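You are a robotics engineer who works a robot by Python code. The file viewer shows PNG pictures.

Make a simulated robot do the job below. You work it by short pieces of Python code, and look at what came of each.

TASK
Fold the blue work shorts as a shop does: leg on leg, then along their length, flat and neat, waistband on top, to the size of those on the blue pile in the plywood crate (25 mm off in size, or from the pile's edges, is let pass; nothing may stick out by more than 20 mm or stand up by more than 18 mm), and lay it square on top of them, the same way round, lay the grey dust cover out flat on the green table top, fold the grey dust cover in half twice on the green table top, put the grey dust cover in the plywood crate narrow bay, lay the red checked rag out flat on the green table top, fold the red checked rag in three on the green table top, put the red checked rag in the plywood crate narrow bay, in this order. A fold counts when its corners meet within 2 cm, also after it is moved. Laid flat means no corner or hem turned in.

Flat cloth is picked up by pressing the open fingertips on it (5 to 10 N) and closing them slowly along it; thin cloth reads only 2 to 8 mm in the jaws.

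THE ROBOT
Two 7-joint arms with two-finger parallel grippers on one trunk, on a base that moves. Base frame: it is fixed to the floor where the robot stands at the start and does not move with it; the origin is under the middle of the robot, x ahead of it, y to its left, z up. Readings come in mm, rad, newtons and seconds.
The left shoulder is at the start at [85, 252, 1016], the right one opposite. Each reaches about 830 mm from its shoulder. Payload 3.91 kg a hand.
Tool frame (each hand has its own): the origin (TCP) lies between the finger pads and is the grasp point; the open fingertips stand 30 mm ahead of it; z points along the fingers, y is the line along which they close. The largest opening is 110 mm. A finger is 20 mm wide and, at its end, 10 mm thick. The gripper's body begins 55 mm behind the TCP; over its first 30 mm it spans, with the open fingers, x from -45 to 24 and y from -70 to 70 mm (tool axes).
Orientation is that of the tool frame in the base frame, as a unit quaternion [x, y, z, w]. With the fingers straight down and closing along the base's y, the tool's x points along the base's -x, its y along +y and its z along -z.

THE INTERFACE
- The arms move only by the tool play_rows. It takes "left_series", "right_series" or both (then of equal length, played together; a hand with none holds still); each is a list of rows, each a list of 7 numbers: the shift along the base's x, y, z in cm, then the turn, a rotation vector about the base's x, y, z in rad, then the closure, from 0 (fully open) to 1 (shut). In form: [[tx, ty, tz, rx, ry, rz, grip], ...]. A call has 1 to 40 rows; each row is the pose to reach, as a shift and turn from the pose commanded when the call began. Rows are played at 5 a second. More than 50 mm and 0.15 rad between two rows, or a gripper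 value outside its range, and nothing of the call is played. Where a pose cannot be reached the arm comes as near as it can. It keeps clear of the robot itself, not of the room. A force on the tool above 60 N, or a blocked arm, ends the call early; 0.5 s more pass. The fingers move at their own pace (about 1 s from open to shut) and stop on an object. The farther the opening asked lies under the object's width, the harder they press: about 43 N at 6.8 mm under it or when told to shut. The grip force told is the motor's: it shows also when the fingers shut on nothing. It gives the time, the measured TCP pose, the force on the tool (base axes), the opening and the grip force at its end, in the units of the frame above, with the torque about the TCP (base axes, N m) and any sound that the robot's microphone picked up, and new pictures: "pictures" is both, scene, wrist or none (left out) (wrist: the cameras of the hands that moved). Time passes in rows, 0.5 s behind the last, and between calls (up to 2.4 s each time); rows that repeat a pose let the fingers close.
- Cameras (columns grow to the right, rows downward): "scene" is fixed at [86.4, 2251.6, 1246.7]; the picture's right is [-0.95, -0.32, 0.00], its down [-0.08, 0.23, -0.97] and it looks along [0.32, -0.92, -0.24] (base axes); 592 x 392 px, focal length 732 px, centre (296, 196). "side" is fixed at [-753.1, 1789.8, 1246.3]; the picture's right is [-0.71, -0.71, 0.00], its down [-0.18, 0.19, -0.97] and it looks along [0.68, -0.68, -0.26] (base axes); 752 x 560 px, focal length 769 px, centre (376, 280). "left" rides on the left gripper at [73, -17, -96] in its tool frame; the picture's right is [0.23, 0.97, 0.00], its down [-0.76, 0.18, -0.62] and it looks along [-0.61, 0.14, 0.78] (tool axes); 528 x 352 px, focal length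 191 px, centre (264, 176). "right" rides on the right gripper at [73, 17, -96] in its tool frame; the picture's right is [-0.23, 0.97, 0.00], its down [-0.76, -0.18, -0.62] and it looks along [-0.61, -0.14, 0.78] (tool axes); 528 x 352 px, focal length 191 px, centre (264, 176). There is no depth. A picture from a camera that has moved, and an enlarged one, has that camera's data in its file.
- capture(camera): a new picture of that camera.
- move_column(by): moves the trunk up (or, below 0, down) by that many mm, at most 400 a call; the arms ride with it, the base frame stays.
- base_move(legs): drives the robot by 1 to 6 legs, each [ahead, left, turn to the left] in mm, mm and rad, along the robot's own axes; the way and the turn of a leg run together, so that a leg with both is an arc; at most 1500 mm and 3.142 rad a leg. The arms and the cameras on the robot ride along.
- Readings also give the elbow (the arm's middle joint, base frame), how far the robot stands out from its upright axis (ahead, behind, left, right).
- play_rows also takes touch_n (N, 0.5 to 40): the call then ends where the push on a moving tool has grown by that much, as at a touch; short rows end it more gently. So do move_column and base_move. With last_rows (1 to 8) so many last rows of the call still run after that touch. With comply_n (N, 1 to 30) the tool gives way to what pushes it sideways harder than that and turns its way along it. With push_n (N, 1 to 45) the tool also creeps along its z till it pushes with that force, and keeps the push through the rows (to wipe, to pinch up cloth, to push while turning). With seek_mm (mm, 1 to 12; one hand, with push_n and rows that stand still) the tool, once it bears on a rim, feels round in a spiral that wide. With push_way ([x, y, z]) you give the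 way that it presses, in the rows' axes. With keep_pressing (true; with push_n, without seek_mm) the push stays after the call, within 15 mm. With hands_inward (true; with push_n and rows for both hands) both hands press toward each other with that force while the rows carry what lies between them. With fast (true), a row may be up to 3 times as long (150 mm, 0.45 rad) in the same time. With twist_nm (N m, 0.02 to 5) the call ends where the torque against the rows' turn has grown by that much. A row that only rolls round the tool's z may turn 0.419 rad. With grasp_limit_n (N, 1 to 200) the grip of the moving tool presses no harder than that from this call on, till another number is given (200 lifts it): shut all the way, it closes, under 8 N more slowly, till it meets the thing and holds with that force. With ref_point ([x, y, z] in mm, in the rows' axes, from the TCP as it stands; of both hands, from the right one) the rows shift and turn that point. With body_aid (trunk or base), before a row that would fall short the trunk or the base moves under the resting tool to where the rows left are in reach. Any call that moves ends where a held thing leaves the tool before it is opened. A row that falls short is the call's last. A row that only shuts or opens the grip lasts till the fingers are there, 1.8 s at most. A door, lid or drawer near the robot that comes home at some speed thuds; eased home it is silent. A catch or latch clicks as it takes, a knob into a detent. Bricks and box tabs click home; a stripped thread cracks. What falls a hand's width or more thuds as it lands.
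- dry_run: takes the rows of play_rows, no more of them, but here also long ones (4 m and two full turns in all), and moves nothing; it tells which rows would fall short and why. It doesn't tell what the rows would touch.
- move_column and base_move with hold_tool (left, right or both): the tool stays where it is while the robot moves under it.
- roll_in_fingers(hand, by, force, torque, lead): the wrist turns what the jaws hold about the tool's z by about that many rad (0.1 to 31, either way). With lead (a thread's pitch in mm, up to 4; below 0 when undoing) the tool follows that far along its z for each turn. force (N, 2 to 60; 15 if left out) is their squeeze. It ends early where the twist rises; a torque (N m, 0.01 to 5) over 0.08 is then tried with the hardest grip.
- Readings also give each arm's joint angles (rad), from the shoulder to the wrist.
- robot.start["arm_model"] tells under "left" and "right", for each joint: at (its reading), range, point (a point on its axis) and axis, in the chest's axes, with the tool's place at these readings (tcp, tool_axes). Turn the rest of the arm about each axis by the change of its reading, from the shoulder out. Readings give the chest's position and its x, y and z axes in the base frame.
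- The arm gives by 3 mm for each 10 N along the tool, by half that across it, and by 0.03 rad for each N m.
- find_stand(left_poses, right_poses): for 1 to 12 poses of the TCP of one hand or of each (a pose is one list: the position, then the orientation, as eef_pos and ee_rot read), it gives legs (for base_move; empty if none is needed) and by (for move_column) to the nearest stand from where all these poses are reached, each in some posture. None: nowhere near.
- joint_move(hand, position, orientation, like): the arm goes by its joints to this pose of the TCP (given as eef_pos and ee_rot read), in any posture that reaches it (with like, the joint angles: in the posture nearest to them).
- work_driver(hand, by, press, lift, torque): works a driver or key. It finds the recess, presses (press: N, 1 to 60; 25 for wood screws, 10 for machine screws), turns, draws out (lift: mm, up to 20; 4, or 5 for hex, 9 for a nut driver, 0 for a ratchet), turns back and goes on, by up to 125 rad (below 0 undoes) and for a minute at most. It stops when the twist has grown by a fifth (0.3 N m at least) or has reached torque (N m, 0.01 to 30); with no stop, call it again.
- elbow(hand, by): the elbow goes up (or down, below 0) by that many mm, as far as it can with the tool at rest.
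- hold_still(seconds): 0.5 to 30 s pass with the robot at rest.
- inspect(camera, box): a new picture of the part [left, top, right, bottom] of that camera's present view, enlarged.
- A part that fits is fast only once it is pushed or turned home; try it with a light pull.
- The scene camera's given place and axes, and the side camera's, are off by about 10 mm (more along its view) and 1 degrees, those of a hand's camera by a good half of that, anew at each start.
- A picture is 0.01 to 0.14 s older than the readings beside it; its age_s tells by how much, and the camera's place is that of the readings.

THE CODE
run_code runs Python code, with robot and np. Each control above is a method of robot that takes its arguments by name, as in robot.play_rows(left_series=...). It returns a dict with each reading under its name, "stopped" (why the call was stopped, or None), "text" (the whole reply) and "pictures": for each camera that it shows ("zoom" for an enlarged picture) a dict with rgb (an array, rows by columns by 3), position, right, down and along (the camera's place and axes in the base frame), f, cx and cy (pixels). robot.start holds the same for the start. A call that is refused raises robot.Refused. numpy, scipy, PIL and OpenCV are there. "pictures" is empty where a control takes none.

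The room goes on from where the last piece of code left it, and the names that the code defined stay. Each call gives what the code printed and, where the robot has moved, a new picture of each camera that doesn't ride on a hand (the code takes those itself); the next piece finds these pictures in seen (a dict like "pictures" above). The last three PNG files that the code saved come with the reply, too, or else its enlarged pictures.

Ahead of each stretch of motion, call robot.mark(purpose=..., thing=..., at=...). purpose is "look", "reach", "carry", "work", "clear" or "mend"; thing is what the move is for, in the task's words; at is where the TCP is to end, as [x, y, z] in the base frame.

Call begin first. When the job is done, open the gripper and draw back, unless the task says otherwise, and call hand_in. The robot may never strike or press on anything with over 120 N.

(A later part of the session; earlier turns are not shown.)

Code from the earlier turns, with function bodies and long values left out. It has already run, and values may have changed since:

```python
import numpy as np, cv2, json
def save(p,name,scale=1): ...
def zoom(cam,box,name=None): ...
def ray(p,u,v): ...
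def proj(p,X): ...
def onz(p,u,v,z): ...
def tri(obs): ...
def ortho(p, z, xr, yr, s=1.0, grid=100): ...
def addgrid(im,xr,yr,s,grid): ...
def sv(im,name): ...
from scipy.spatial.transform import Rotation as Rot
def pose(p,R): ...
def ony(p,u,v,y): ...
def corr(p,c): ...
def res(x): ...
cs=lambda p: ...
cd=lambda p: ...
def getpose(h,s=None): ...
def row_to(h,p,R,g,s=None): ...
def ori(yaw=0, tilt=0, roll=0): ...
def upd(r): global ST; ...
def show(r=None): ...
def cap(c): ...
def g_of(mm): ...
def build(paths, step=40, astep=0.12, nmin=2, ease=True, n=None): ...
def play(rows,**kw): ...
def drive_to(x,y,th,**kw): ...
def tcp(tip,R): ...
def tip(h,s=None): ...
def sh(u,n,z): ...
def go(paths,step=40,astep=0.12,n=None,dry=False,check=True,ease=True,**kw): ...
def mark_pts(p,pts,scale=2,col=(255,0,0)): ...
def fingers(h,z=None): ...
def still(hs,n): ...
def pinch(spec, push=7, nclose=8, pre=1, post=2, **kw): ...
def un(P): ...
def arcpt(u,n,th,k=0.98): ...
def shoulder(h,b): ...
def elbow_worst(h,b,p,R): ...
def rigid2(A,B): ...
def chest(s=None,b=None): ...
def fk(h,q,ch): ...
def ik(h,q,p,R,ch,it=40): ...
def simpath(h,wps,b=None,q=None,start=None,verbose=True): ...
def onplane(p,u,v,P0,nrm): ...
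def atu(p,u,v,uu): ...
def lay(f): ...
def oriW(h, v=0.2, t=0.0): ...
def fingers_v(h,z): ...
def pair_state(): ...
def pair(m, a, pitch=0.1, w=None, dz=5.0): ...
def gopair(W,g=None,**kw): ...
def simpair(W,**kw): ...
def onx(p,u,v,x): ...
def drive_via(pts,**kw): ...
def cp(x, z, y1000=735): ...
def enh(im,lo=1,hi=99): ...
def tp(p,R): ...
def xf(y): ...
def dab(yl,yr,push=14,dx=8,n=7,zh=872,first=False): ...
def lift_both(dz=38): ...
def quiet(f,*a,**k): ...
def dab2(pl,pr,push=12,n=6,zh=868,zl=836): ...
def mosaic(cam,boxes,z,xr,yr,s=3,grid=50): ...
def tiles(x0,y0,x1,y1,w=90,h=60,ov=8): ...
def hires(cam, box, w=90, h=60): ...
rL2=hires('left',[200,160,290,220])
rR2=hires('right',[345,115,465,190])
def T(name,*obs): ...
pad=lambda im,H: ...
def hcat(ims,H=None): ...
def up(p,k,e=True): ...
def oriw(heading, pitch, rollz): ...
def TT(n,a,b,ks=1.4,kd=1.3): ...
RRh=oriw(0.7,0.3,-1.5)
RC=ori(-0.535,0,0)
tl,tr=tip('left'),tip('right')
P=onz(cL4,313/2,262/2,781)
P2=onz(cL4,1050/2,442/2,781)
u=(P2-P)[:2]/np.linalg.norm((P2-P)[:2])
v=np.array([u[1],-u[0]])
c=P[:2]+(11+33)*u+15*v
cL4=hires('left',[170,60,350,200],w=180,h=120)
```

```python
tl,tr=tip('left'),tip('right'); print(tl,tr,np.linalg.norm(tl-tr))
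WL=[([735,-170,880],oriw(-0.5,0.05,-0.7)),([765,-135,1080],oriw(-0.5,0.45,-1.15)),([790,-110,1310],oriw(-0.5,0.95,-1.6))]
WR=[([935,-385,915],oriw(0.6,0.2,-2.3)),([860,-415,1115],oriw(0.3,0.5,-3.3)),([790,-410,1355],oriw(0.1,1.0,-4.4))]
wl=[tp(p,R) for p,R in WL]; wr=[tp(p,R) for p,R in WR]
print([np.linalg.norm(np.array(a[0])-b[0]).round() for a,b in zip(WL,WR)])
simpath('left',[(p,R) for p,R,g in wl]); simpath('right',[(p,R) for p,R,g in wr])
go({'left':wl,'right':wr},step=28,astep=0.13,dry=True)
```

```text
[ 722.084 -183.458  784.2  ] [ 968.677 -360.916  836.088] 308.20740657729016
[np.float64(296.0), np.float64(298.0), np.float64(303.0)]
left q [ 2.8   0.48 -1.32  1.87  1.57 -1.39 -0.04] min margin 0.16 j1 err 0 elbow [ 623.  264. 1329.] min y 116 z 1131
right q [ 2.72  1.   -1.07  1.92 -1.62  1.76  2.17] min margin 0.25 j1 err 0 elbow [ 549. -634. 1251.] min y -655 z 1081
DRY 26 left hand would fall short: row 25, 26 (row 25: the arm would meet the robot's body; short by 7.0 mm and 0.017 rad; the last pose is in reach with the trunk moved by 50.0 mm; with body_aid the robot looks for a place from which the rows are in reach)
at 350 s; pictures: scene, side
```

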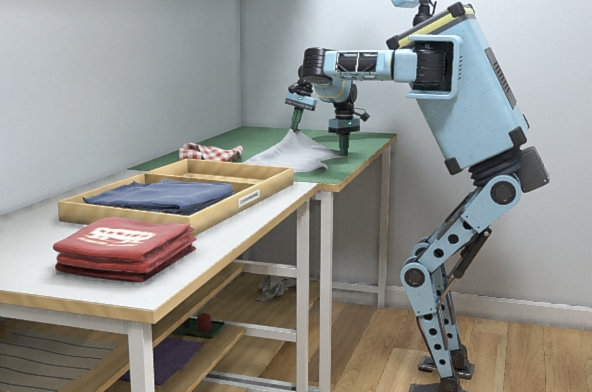

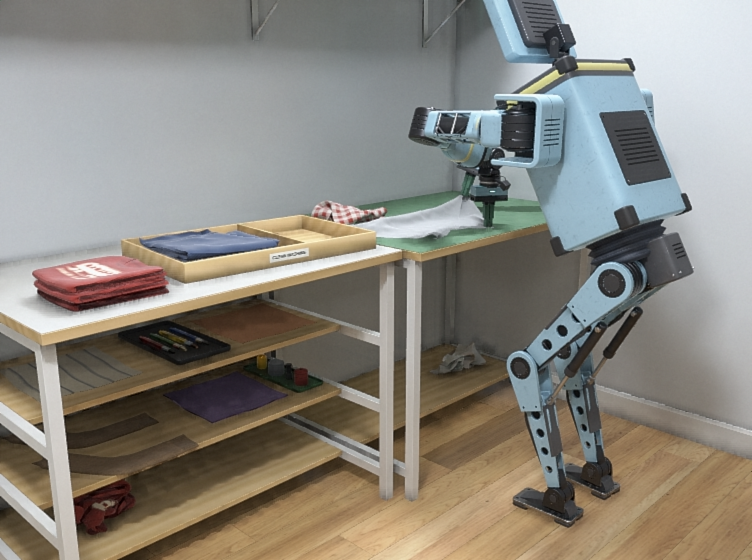

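```python
WL=[([735,-170,880],oriw(-0.5,0.05,-0.7)),([785,-125,1080],oriw(-0.6,0.4,-1.15)),([830,-85,1305],oriw(-0.7,0.85,-1.6))]
WR=[([940,-385,915],oriw(0.6,0.2,-2.3)),([880,-410,1115],oriw(0.3,0.5,-3.3)),([830,-387,1350],oriw(0.1,1.0,-4.4))]
wl=[tp(p,R) for p,R in WL]; wr=[tp(p,R) for p,R in WR]
print([np.linalg.norm(np.array(a[0])-b[0]).round() for a,b in zip(WL,WR)])
robot.mark(purpose='work',thing='grey dust cover',at=[float(v) for v in wl[-1][0]])
go({'left':wl,'right':wr},step=28,astep=0.13)
```

```text
[np.float64(299.0), np.float64(302.0), np.float64(305.0)]
stopped: None | base [328.1, -116.7, -0.0] chest [381.2, -115.7, 1125.6] out [510.0, 300.0, 470.0, 580.0]
left [813.0, -69.9, 1322.3] z [ 0.58 -0.48 -0.66] y [0.8  0.14 0.59] F [0.5, 0.2, -1.0] open 1.8 gf 43.0 elb [640.9, 283.1, 1294.8] q [ 2.68  0.54 -1.28  1.72  1.71 -1.36 -0.25]
right [805.6, -389.3, 1366.5] z [ 0.84  0.08 -0.54] y [-0.51 -0.26 -0.82] F [0.0, 0.0, -0.4] open 1.4 gf 19.8 elb [572.9, -616.0, 1256.0] q [ 2.68  0.92 -1.12  1.85 -1.7   1.7   2.17]
at 356 s; pictures: scene, side
```

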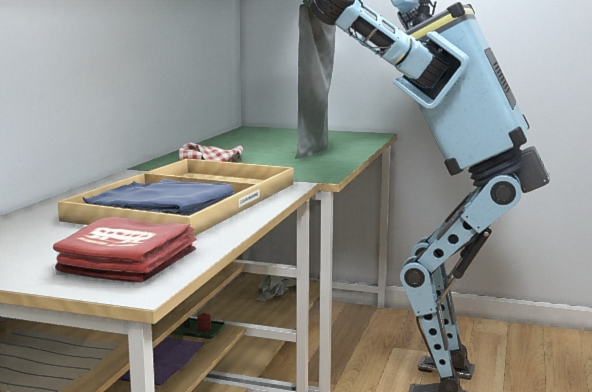

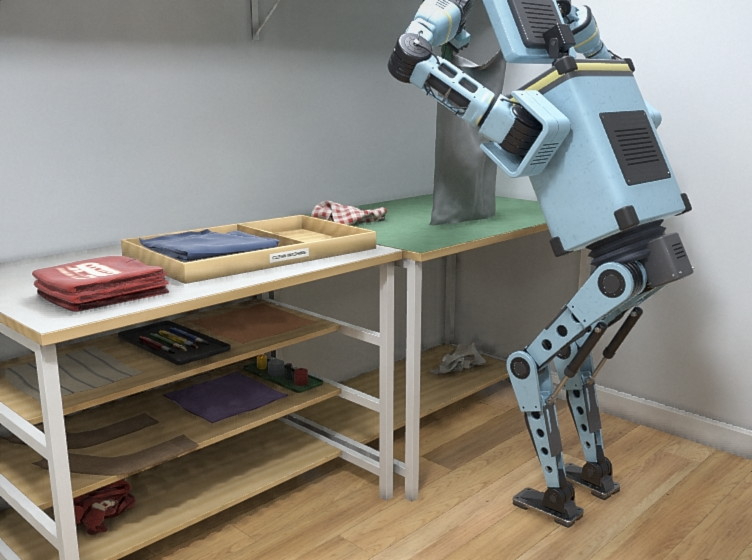

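```python
sH=zoom('scene',[200,0,450,175]); dH=zoom('side',[350,40,600,235])
sv(hcat([up(sH,1.3),up(dH,1.0)]),'a.png')
pr=cap('right'); pl=cap('left'); sv(hcat([up(pl,1.5),up(pr,1.5)]),'h.png')
```

```text
at 358 s; pictures: a.png, h.png
```

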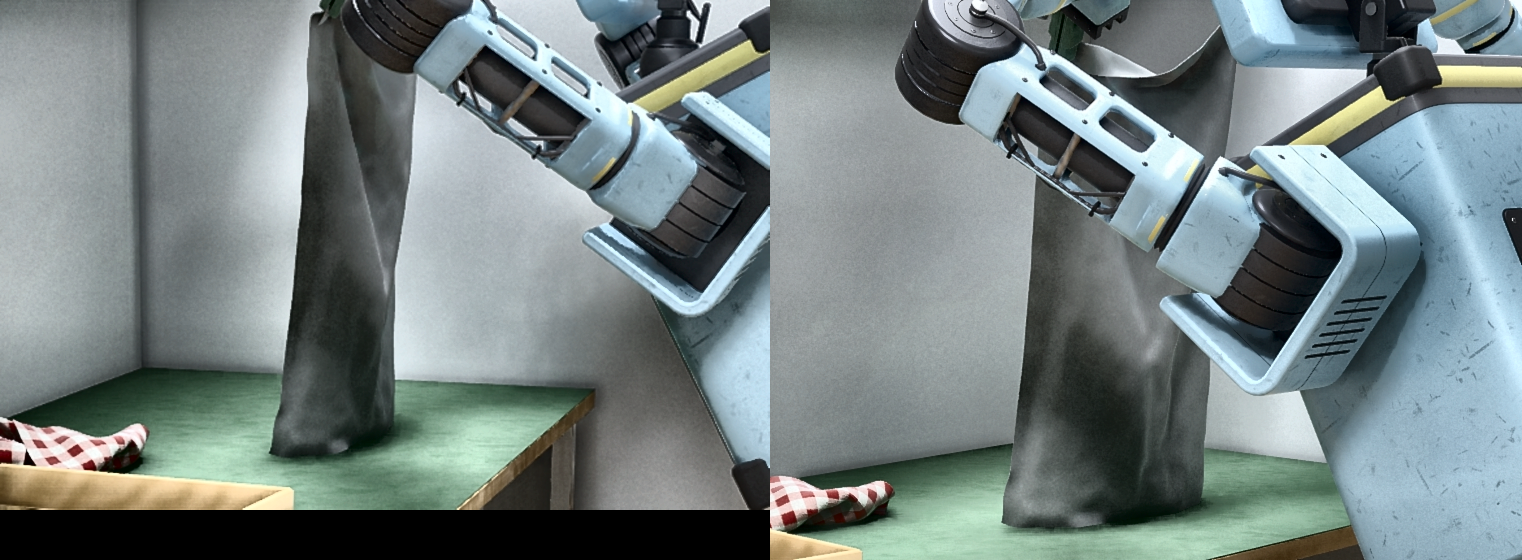

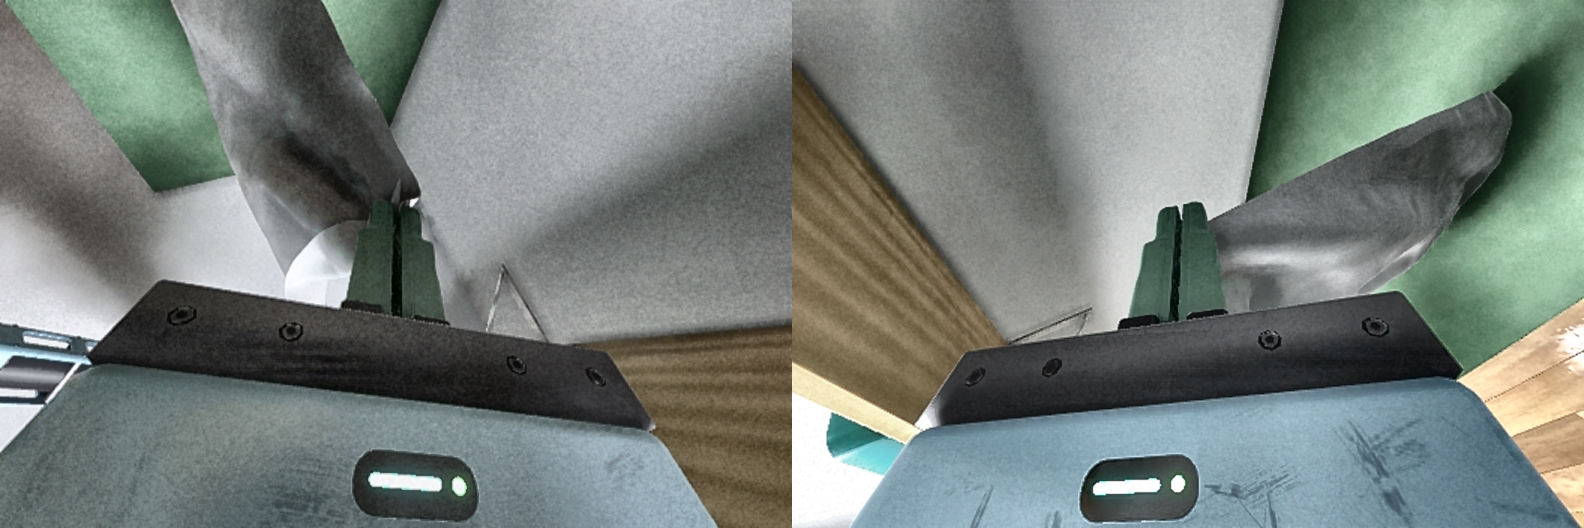

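```python
sH=zoom('scene',[275,120,350,170]); dH=zoom('side',[420,180,510,240])
sv(hcat([up(sH,1.3),up(dH,1.0)]),'a.png')
c=hires('right',[400,45,500,150],w=100,h=67); sv(up(c,1.6),'b.png')
```

```text
at 359 s; pictures: a.png, b.png
```

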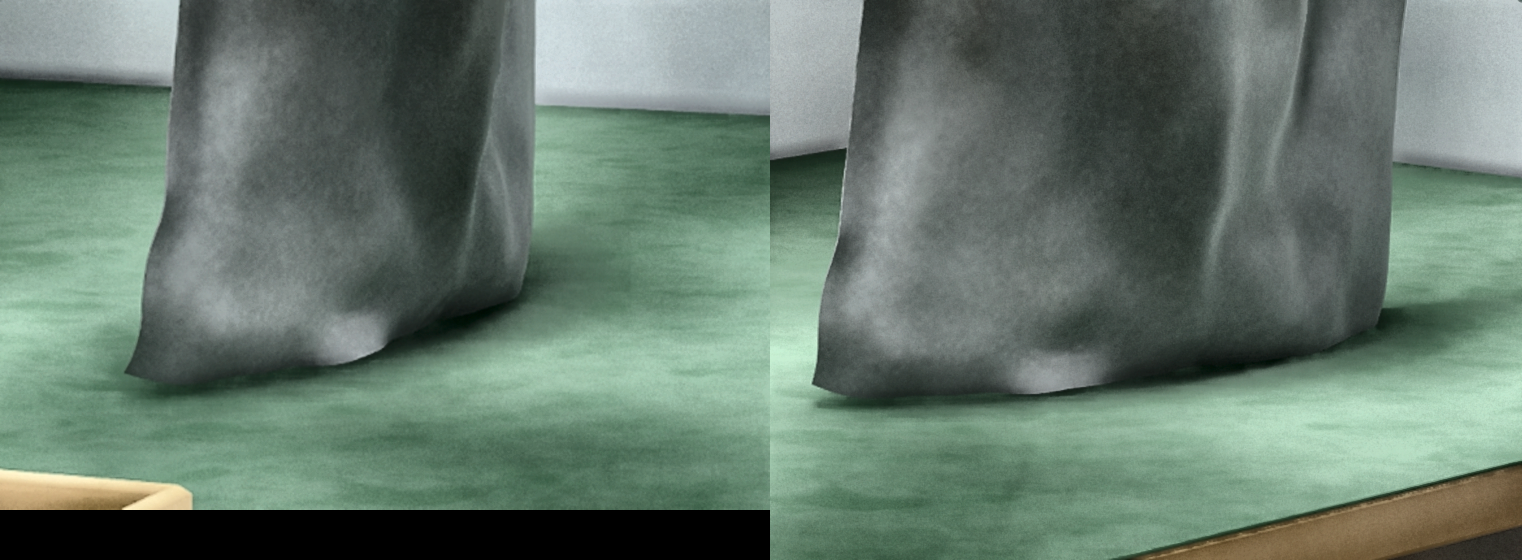

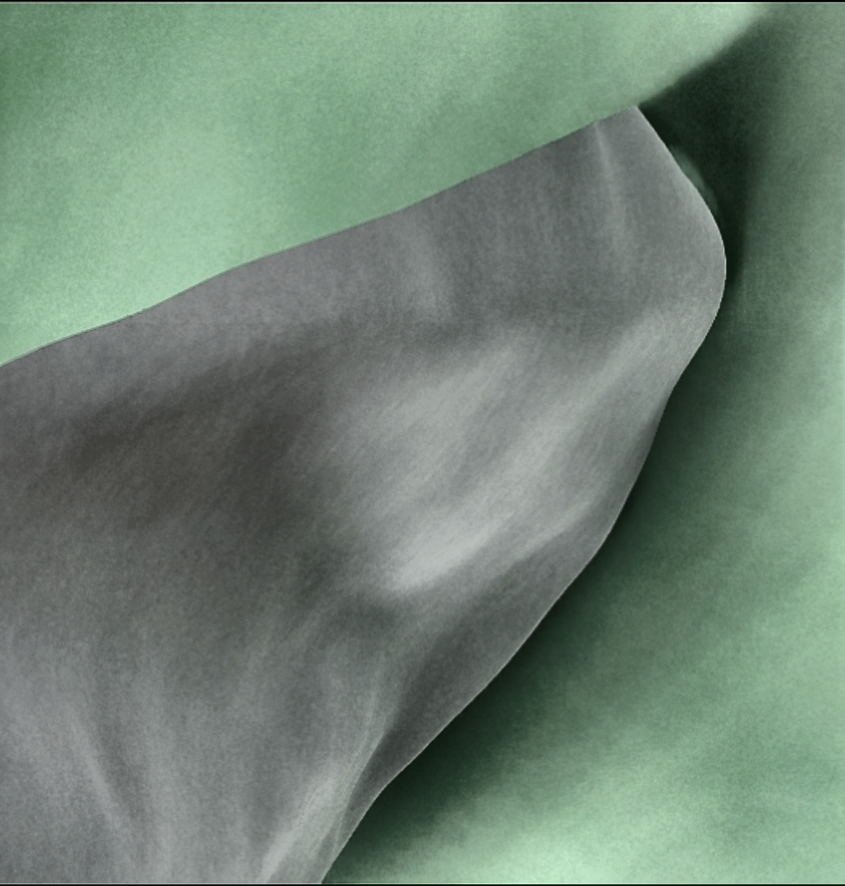

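```python
S=cs(sH); D=cd(dH)
T('A',(S,1.3,124,374),(D,1.0,812-770,384)); T('bulge',(S,1.3,335,365),(D,1.0,1035-770,394))
print('C2?',onz(c,636/1.6,105/1.6,780).round(0),onz(c,726/1.6,270/1.6,780).round(0),onz(D,1378-770,327,780).round(0),onz(S,520/1.3,298/1.3,780).round(0))
print(tip('left'),tip('right'))
dT=zoom('side',[420,30,520,105]); sv(up(dT,1.3),'a.png')
```

```text
A (array([889.2, -77. , 785.3]), [0.0, 0.0])
bulge (array([ 837.7, -151.3,  778.7]), [0.1, 0.1])
C2? [ 882. -394.  780.] [ 844. -365.  780.] [ 830. -365.  780.] [ 812. -294.  780.]
[ 830.275  -84.371 1302.497] [ 830.698 -386.86  1350.248]
at 359 s; pictures: a.png
```

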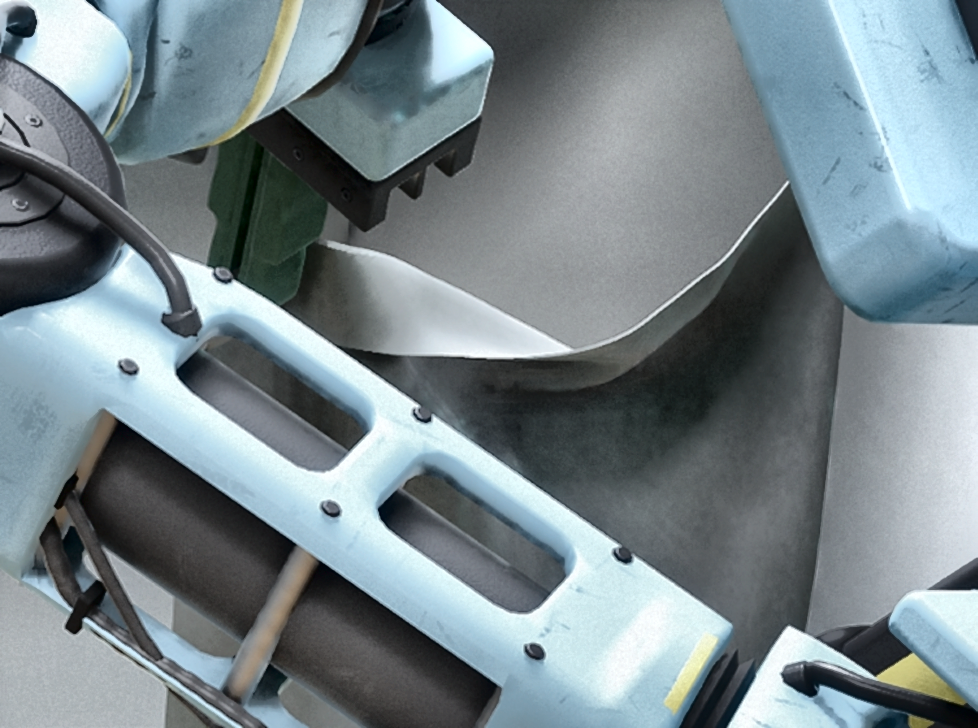

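```python
print('rag tip',onz(rR2,*[0,0],780)*0)
sv(hcat([ortho(rR2,790,(1000,1300),(-120,220),2.2,50),ortho(rL2,790,(1000,1300),(-120,220),2.2,50)]),'o.png')
robot.mark(purpose='work',thing='grey dust cover',at=[885,-80,1455])
r=upd(robot.move_column(by=132)); show()
drive_to(405,-128,0)
```

```text
rag tip [ 0. -0.  0.]
stopped: None | base [328.2, -116.7, 0.002] chest [316.9, -115.7, 1261.6] out [520.0, 280.0, 430.0, 550.0]
left [816.9, -69.7, 1451.1] z [ 0.57 -0.48 -0.66] y [0.8  0.14 0.59] F [0.4, 0.1, -0.7] open 1.8 gf 43.3 elb [637.0, 235.1, 1364.1] q [ 1.98  0.38 -0.92  1.54  1.4  -1.58 -0.41]
right [809.2, -389.6, 1495.2] z [ 0.83  0.09 -0.55] y [-0.51 -0.26 -0.82] F [0.4, 0.1, -0.9] open 1.4 gf 19.0 elb [565.0, -586.1, 1362.0] q [ 2.04  0.78 -0.88  1.72 -1.93  1.75  2.05]
stopped: None | base [408.4, -125.7, -0.003] chest [391.1, -127.0, 1261.8] out [510.0, 280.0, 430.0, 550.0]
left [889.4, -82.2, 1455.1] z [ 0.58 -0.48 -0.66] y [0.79 0.14 0.59] F [-0.3, 0.6, -1.1] open 1.8 gf 43.6 elb [714.1, 222.0, 1366.9] q [ 1.98  0.37 -0.92  1.54  1.4  -1.58 -0.41]
right [880.6, -401.4, 1499.1] z [ 0.84  0.08 -0.54] y [-0.5  -0.26 -0.82] F [0.2, 0.3, 0.3] open 1.4 gf 19.4 elb [642.1, -596.9, 1364.0] q [ 2.05  0.78 -0.88  1.71 -1.93  1.75  2.05]
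at 363 s; pictures: scene, side, o.png
```

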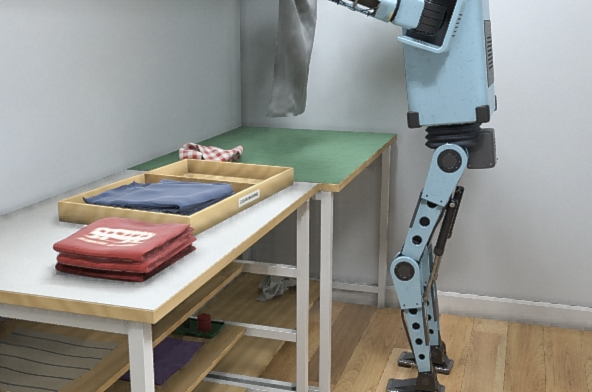

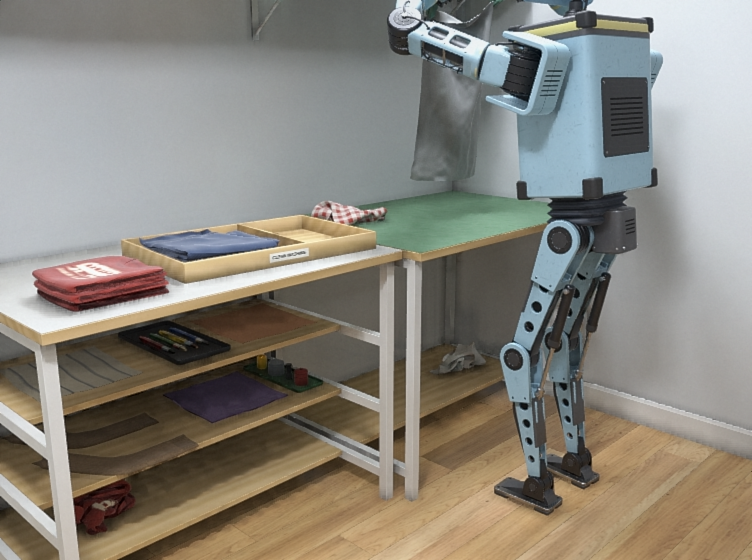

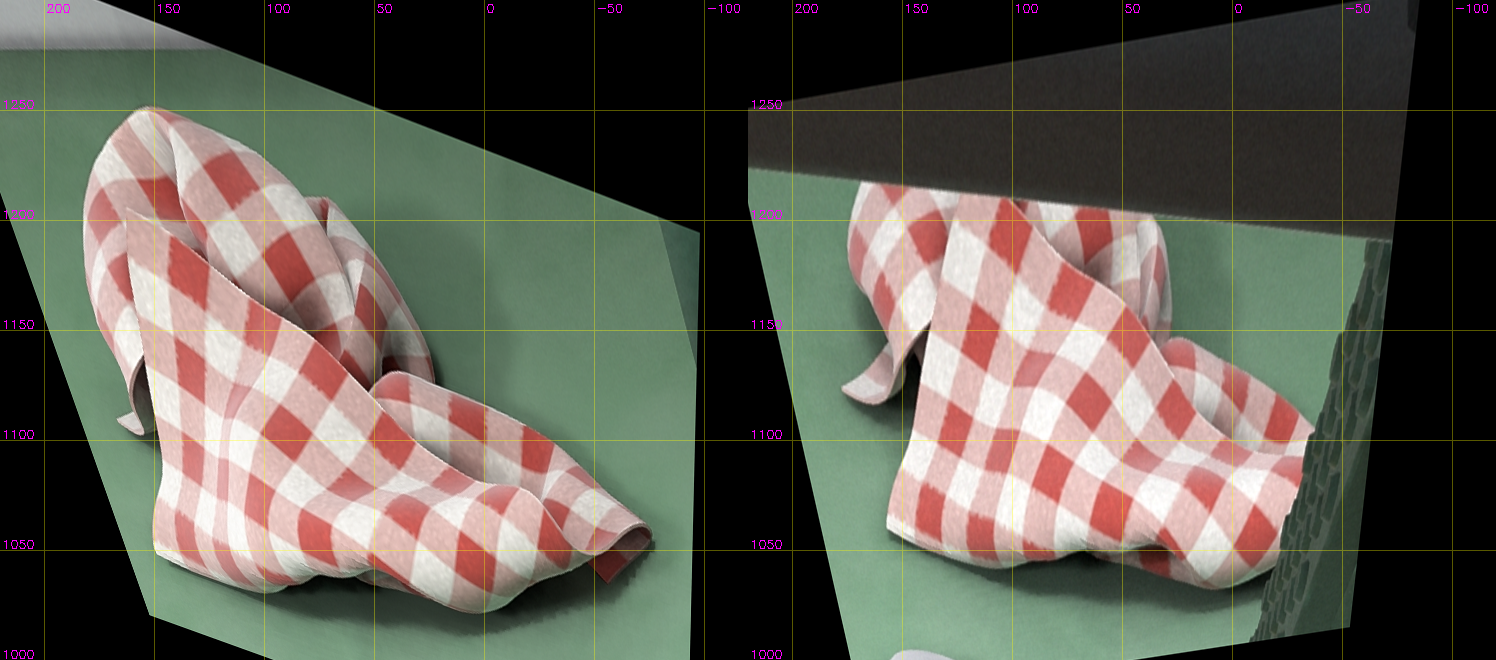

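```python
def lay_pts(xt):
    # (x,z) of the left tip; the right is 62 further along the cloth
    return xt
RL_s=oriw(-0.35,1.3,-1.57); RR_s=oriw(0.0,1.3,-4.55)
start_l=[tp([1060,-118,1375],oriw(-0.5,1.1,-1.58)),tp([1205,-130,1322],RL_s)]
start_r=[tp([1055,-432,1430],oriw(0.05,1.15,-4.5)),tp([1205,-446,1382],RR_s)]
ql=simpath('left',[(p,R) for p,R,g in start_l]); qr=simpath('right',[(p,R) for p,R,g in start_r])
go({'left':start_l,'right':start_r},step=26,dry=True)
end_l=[tp([1000,-130,1080],oriw(-0.4,0.7,-1.57)),tp([745,-130,790],ori(-1.57))]
end_r=[tp([970,-446,1130],oriw(0,0.7,-4.6)),tp([680,-446,790],oriw(0,0.15,-4.65))]
simpath('left',[(p,R) for p,R,g in start_l+end_l]); simpath('right',[(p,R) for p,R,g in start_r+end_r])
go({'left':start_l+end_l,'right':start_r+end_r},step=40,dry=True)
```

```text
left q [ 1.78 -0.05 -1.14  0.54  0.87 -0.6  -0.85] min margin 0.35 j2 err 0 elbow [ 740.   79. 1301.] min y 79 z 1298
right q [ 1.8   0.43 -1.01  0.79 -2.34  0.8   1.76] min margin 0.34 j6 err 0 elbow [ 719. -496. 1308.] min y -597 z 1304
DRY 15 every row is in reach
left q [ 1.06  0.22 -1.58  1.61  0.95 -1.45 -0.14] min margin 0.35 j2 err 0 elbow [ 680.  167. 1063.] min y 79 z 1063
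right q [ 0.73  1.2  -1.4   2.17 -2.44  1.12  2.65] min margin 0.28 j4 err 0 elbow [ 497. -680. 1142.] min y -683 z 1142
DRY 34 every row is in reach
at 366 s; pictures: scene, side
```

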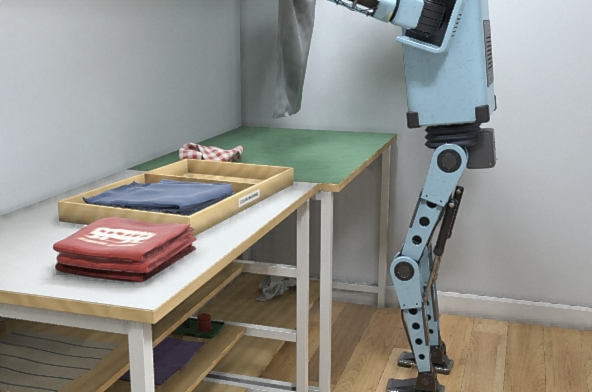

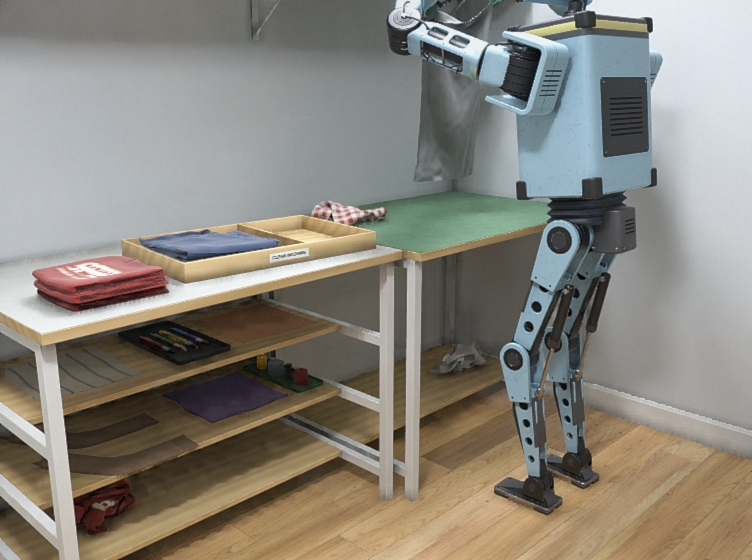

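```python
robot.mark(purpose='work',thing='grey dust cover',at=[float(v) for v in start_l[-1][0]])
go({'left':start_l,'right':start_r},n=17)
```

```text
stopped: None | base [408.6, -125.8, -0.003] chest [392.9, -127.3, 1261.6] out [800.0, 280.0, 310.0, 440.0]
left [1180.1, -120.8, 1329.2] z [ 0.9  -0.33 -0.26] y [0.35 0.24 0.9 ] F [-0.7, 0.5, -0.4] open 2.2 gf 42.9 elb [742.0, 78.1, 1299.9] q [ 1.78 -0.05 -1.12  0.54  0.86 -0.6  -0.86]
right [1178.7, -446.7, 1389.6] z [ 0.96  0.   -0.27] y [-0.27 -0.16 -0.95] F [0.3, -0.1, 0.2] open 1.4 gf 18.9 elb [722.1, -494.1, 1305.9] q [ 1.79  0.42 -0.98  0.78 -2.35  0.81  1.74]
at 370 s; pictures: scene, side
```

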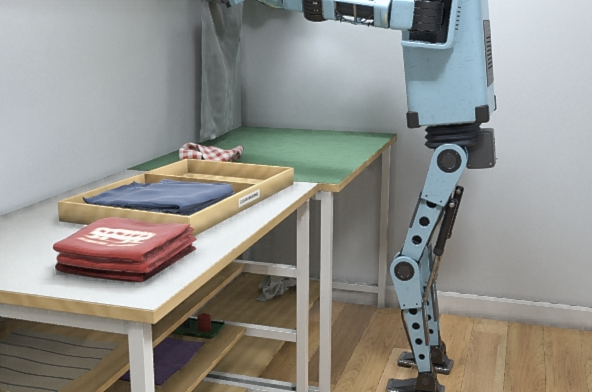

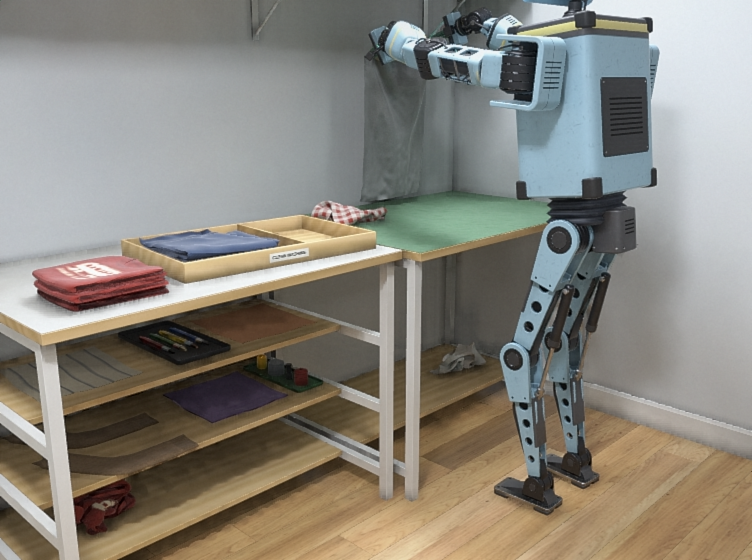

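```python
sH=zoom('scene',[165,95,275,168]); dH=zoom('side',[335,150,455,235])
sv(hcat([up(sH,1.3),up(dH,1.0)]),'a.png')
```

```text
at 371 s; pictures: a.png
```

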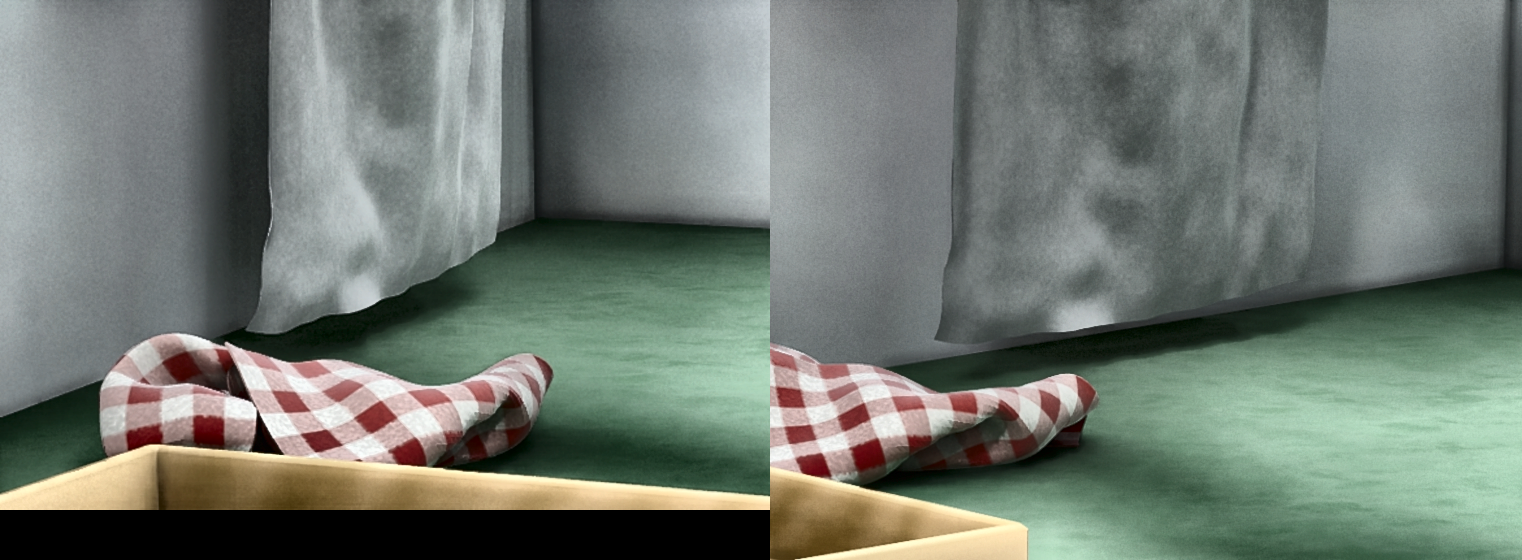

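```python
S=cs(sH); D=cd(dH)
T('A',(S,1.3,246,328),(D,1.0,935-770,339)); T('C2',(S,1.3,496,242),(D,1.0,1309-770,280)); T('bulge',(S,1.3,355,311),(D,1.0,1075-770,331))
T('ragtip',(S,1.3,552,372),(D,1.0,1098-770,397))
print(tip('left'),tip('right'))
```

```text
A (array([1237.6, -123.5,  808.4]), [0.7, 0.7])
C2 (array([1226.8, -434. ,  811.3]), [0.2, 0.2])
bulge (array([1219.3, -219.9,  804.1]), [0.2, 0.2])
ragtip (array([1038. ,  -53.2,  808.3]), [1.3, 1.3])
[1207.25  -130.817 1321.291] [1207.59  -446.665 1381.517]
at 371 s; pictures: none, as the robot has not moved
```

```python
robot.mark(purpose='work',thing='grey dust cover',at=[1220,-121,1329])
drive_to(449,-126,-0.003)
def cat(l,L,a0=6,k=0.35):
    a=a0+k*l; s=max(L-l,0); h=np.sqrt(a*a+s*s)-a; X=a*np.arcsinh(s/a); return l+X,h
tl,tr=tip('left'),tip('right'); xf=tl[0]+20
ls=[0,60,140,230,320,400,460,515,572]
wl=[];wr=[]
for i,l in enumerate(ls):
    f=min(l/515,1)
    dl,hl=cat(min(l,515),515); dr,hr=cat(l,572)
    Rl_=oriw(-0.35*(1-f),1.3*(1-f)**1.1,-1.57); Rr_=oriw(-0.6*f,0.32+(1.3-0.32)*(1-f)**1.1,-4.55)
    wl.append(tp([xf-dl,tl[1],787+hl],Rl_)); wr.append(tp([xf-dr,tr[1],783+hr],Rr_))
    print(l,(xf-dl).round(),round(787+hl),(xf-dr).round(),round(783+hr))
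simpath('left',[(p,R) for p,R,g in wl]); simpath('right',[(p,R) for p,R,g in wr])
go({'left':wl,'right':wr},step=27,dry=True)
```

```text
stopped: None | base [448.3, -126.7, -0.005] chest [432.0, -127.4, 1261.8] out [800.0, 280.0, 310.0, 440.0]
left [1218.5, -120.1, 1331.2] z [ 0.91 -0.34 -0.26] y [0.35 0.24 0.91] F [-0.8, 1.0, 0.1] open 2.2 gf 42.5 elb [782.9, 79.1, 1299.9] q [ 1.78 -0.05 -1.12  0.55  0.86 -0.6  -0.85]
right [1217.0, -446.8, 1391.8] z [ 0.96 -0.   -0.27] y [-0.26 -0.16 -0.95] F [0.8, -0.3, -0.4] open 1.4 gf 18.9 elb [762.1, -494.1, 1306.0] q [ 1.79  0.42 -0.98  0.78 -2.35  0.81  1.74]
0 1235.0 1296 1234.0 1349
60 1111.0 1216 1107.0 1269
140 982.0 1111 974.0 1163
230 871.0 998 855.0 1049
320 795.0 897 768.0 943
400 760.0 827 719.0 863
460 752.0 796 701.0 817
515 751.0 787 695.0 792
572 751.0 787 694.0 783
left q [ 0.98  0.24 -1.56  1.71  0.86 -1.52 -0.08] min margin 0.32 j6 err 0 elbow [ 703.  173. 1043.] min y 108 z 1043
right q [ 0.68  1.14 -1.51  2.26 -2.8   1.33  2.78] min margin -0.05 j4 err 0 elbow [ 538. -671. 1120.] min y -687 z 1120
DRY 35 right hand would fall short: row 22, 23, 24, 25, 26, 27, 28, 29, 30 (row 22: joint 4 at its end (1 is at the shoulder); short by 19.0 mm and 0.017 rad; another posture of the arm reaches the last pose; with body_aid the robot looks for a place from which the rows are in reach)
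at 373 s; pictures: scene, side
```

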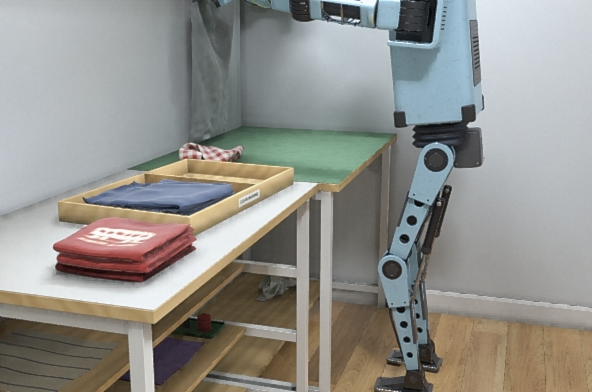

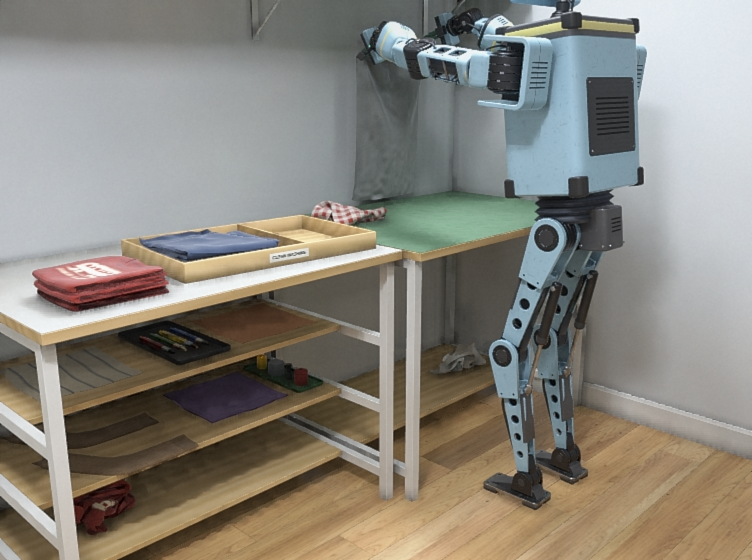

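```python
pr_=[1.3,0.98,0.58,0.22,0.08,0.08,0.14,0.2,0.26]; pl_=[1.3,1.0,0.66,0.36,0.16,0.06,0.02,0,0]
wl=[];wr=[]
for i,l in enumerate(ls):
    f=min(l/515,1)
    dl,hl=cat(min(l,515),515); dr,hr=cat(l,572)
    Rl_=oriw(-0.35,pl_[i],-1.57); Rr_=Rot.from_rotvec([-0.16*min(1,l/200),0,0])*oriw(0,pr_[i],-4.55)
    wl.append(tp([xf-dl,tl[1],788+hl],Rl_)); wr.append(tp([xf-dr,tr[1],785+hr],Rr_))
print(Rr_.apply([0,0,1]))
simpath('left',[(p,R) for p,R,g in wl]); simpath('right',[(p,R) for p,R,g in wr])
go({'left':wl,'right':wr},step=27,dry=True)
```

```text
[ 0.257 -0.154 -0.954]
left q [ 1.03  0.24 -1.61  1.71  0.9  -1.48 -0.05] min margin 0.39 j6 err 0 elbow [ 712.  173. 1054.] min y 107 z 1054
right q [ 0.69  1.16 -1.52  2.27 -2.78  1.29  2.75] min margin 0.08 j5 err 0 elbow [ 536. -674. 1126.] min y -677 z 1126
DRY 35 every row is in reach
at 376 s; pictures: scene, side
```

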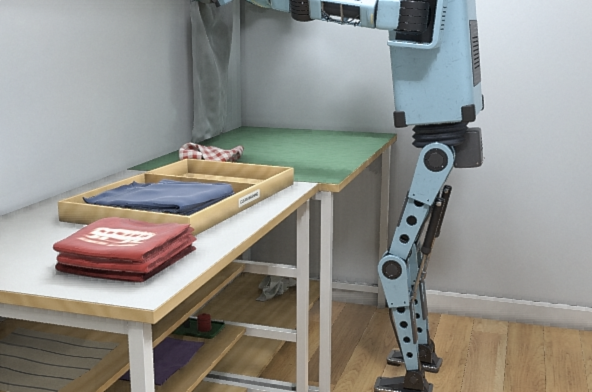

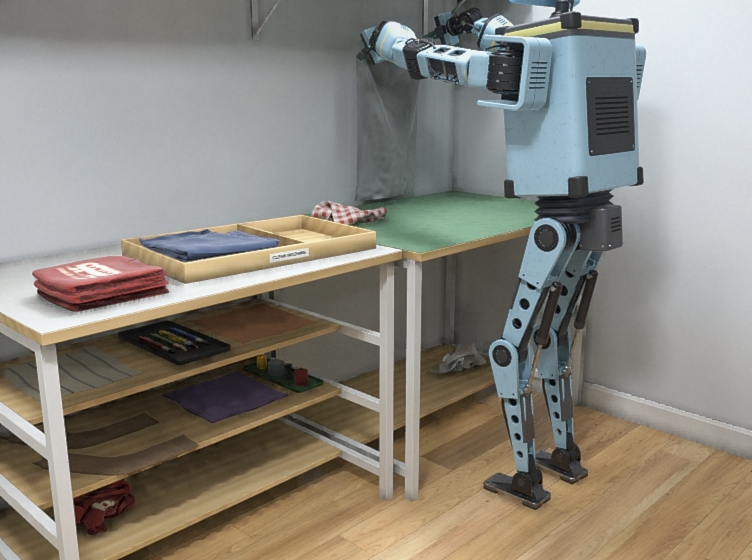

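```python
robot.mark(purpose='work',thing='grey dust cover',at=[float(v) for v in wl[-1][0]])
go({'left':wl,'right':wr},step=27)
sH=zoom('scene',[180,105,400,200]); dH=zoom('side',[340,165,560,265])
sv(hcat([up(sH,1.3),up(dH,1.0)]),'a.png')
pr=cap('right'); pl=cap('left'); sv(hcat([up(pl,1.5),up(pr,1.5)]),'h.png')
```

```text
stopped: None | base [448.4, -126.7, -0.005] chest [432.9, -127.3, 1262.0] out [360.0, 280.0, 360.0, 610.0]
left [752.2, -130.9, 816.9] z [-0.  0. -1.] y [1. 0. 0.] F [-0.3, -0.1, 0.2] open 1.8 gf 43.0 elb [710.2, 171.0, 1050.0] q [ 1.01  0.23 -1.59  1.7   0.89 -1.5  -0.06]
right [688.6, -441.8, 815.0] z [ 0.27 -0.15 -0.95] y [-0.95 -0.2  -0.23] F [1.8, -0.3, 6.6] open 1.4 gf 18.9 elb [534.8, -673.0, 1124.8] q [ 0.67  1.16 -1.49  2.27 -2.79  1.3   2.74]
at 383 s; pictures: scene, side, a.png, h.png
```

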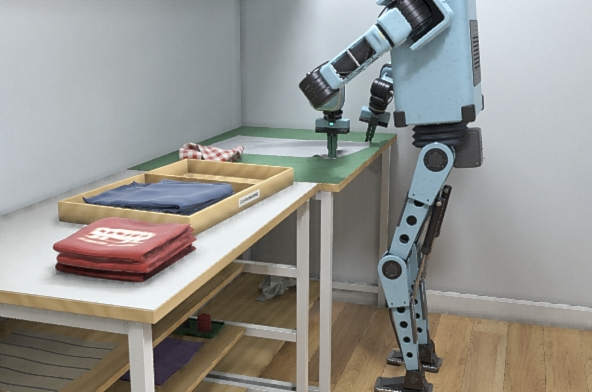

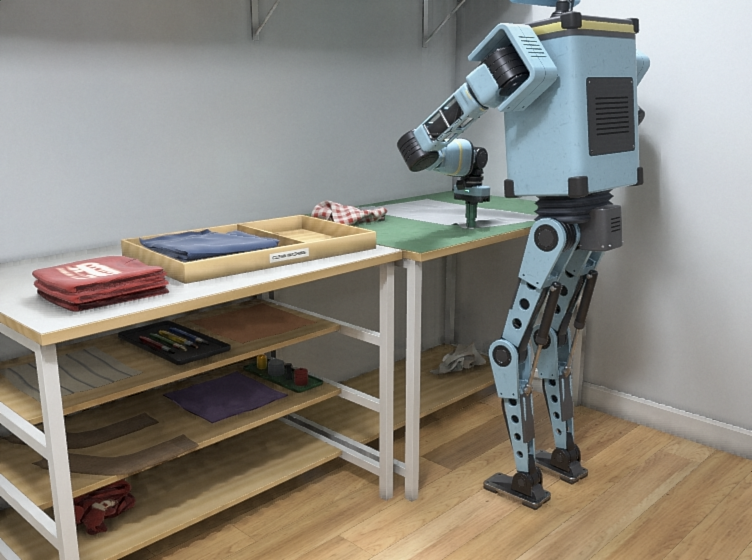

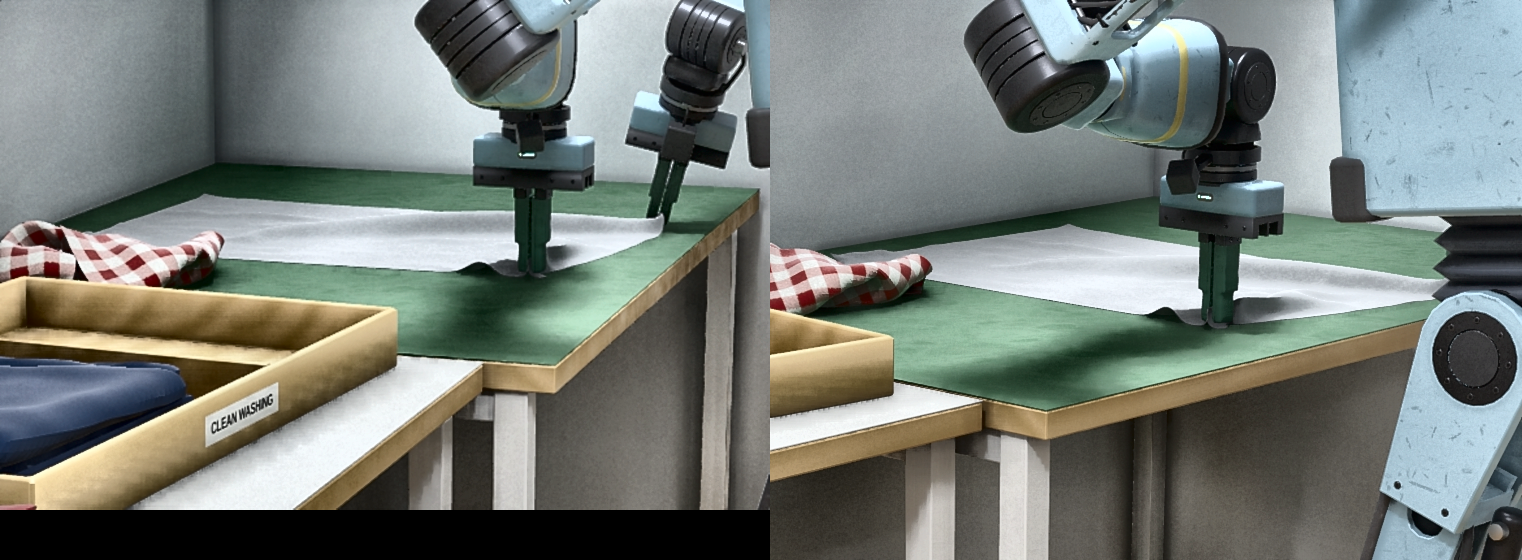

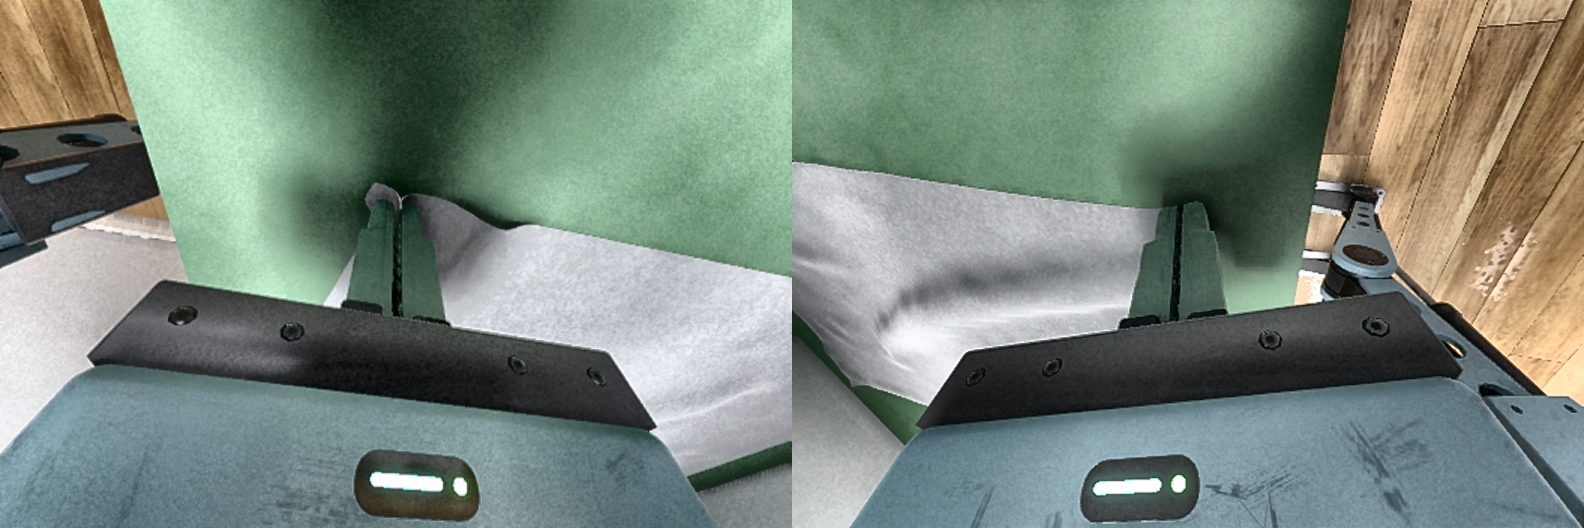

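```python
L=[[-0.4,0,0,0,0,0,1.0],[-1.0,0.1,0,0,0,0,1.0]]
for f in np.arange(1,11)/10: L.append([float(-1.0-3.4*f),0.1+0.3*float(f),0,0,0,0,float(1-(1-g_of(66))*f)])
Rr_=[[0,0,0,0,0,0,1.0],[-0.2,-0.1,0,0,0,0,1.0]]
for f in np.arange(1,11)/10: Rr_.append([float(-0.2-2.6*f),-0.1-0.3*float(f),0,0,float(0.14*f),0,float(1-(1-g_of(18))*min(1,f*2.5))])
print(robot.dry_run(left_series=L,right_series=Rr_)['text'])
robot.mark(purpose='work',thing='grey dust cover',at=[708,-127,814])
r=play({'left_series':L,'right_series':Rr_},push_n=4,push_way=[0,0,-1]); show()
sH=zoom('scene',[290,120,400,185]); 
pr=cap('right'); pl=cap('left'); sv(hcat([up(pl,1.5),up(pr,1.5)]),'h.png'); sv(up(sH,1.6),'a.png')
```

```text
every row is in reach
stopped: None | base [448.4, -126.6, -0.005] chest [433.2, -127.1, 1261.9] out [330.0, 280.0, 360.0, 620.0]
left [709.2, -126.6, 813.5] z [ 0.01  0.   -1.  ] y [1.   0.   0.01] F [2.0, -0.5, 3.1] open 66.2 gf 0.7 elb [697.9, 179.0, 1038.2] q [ 0.96  0.26 -1.63  1.82  0.82 -1.53  0.04]
right [660.0, -446.2, 812.3] z [ 0.13 -0.15 -0.98] y [-0.98 -0.2  -0.1 ] F [2.7, 0.6, 2.6] open 17.6 gf 0.0 elb [530.9, -677.0, 1130.0] q [ 0.67  1.18 -1.49  2.28 -2.64  1.31  2.68]
at 386 s; pictures: scene, side, h.png, a.png
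```

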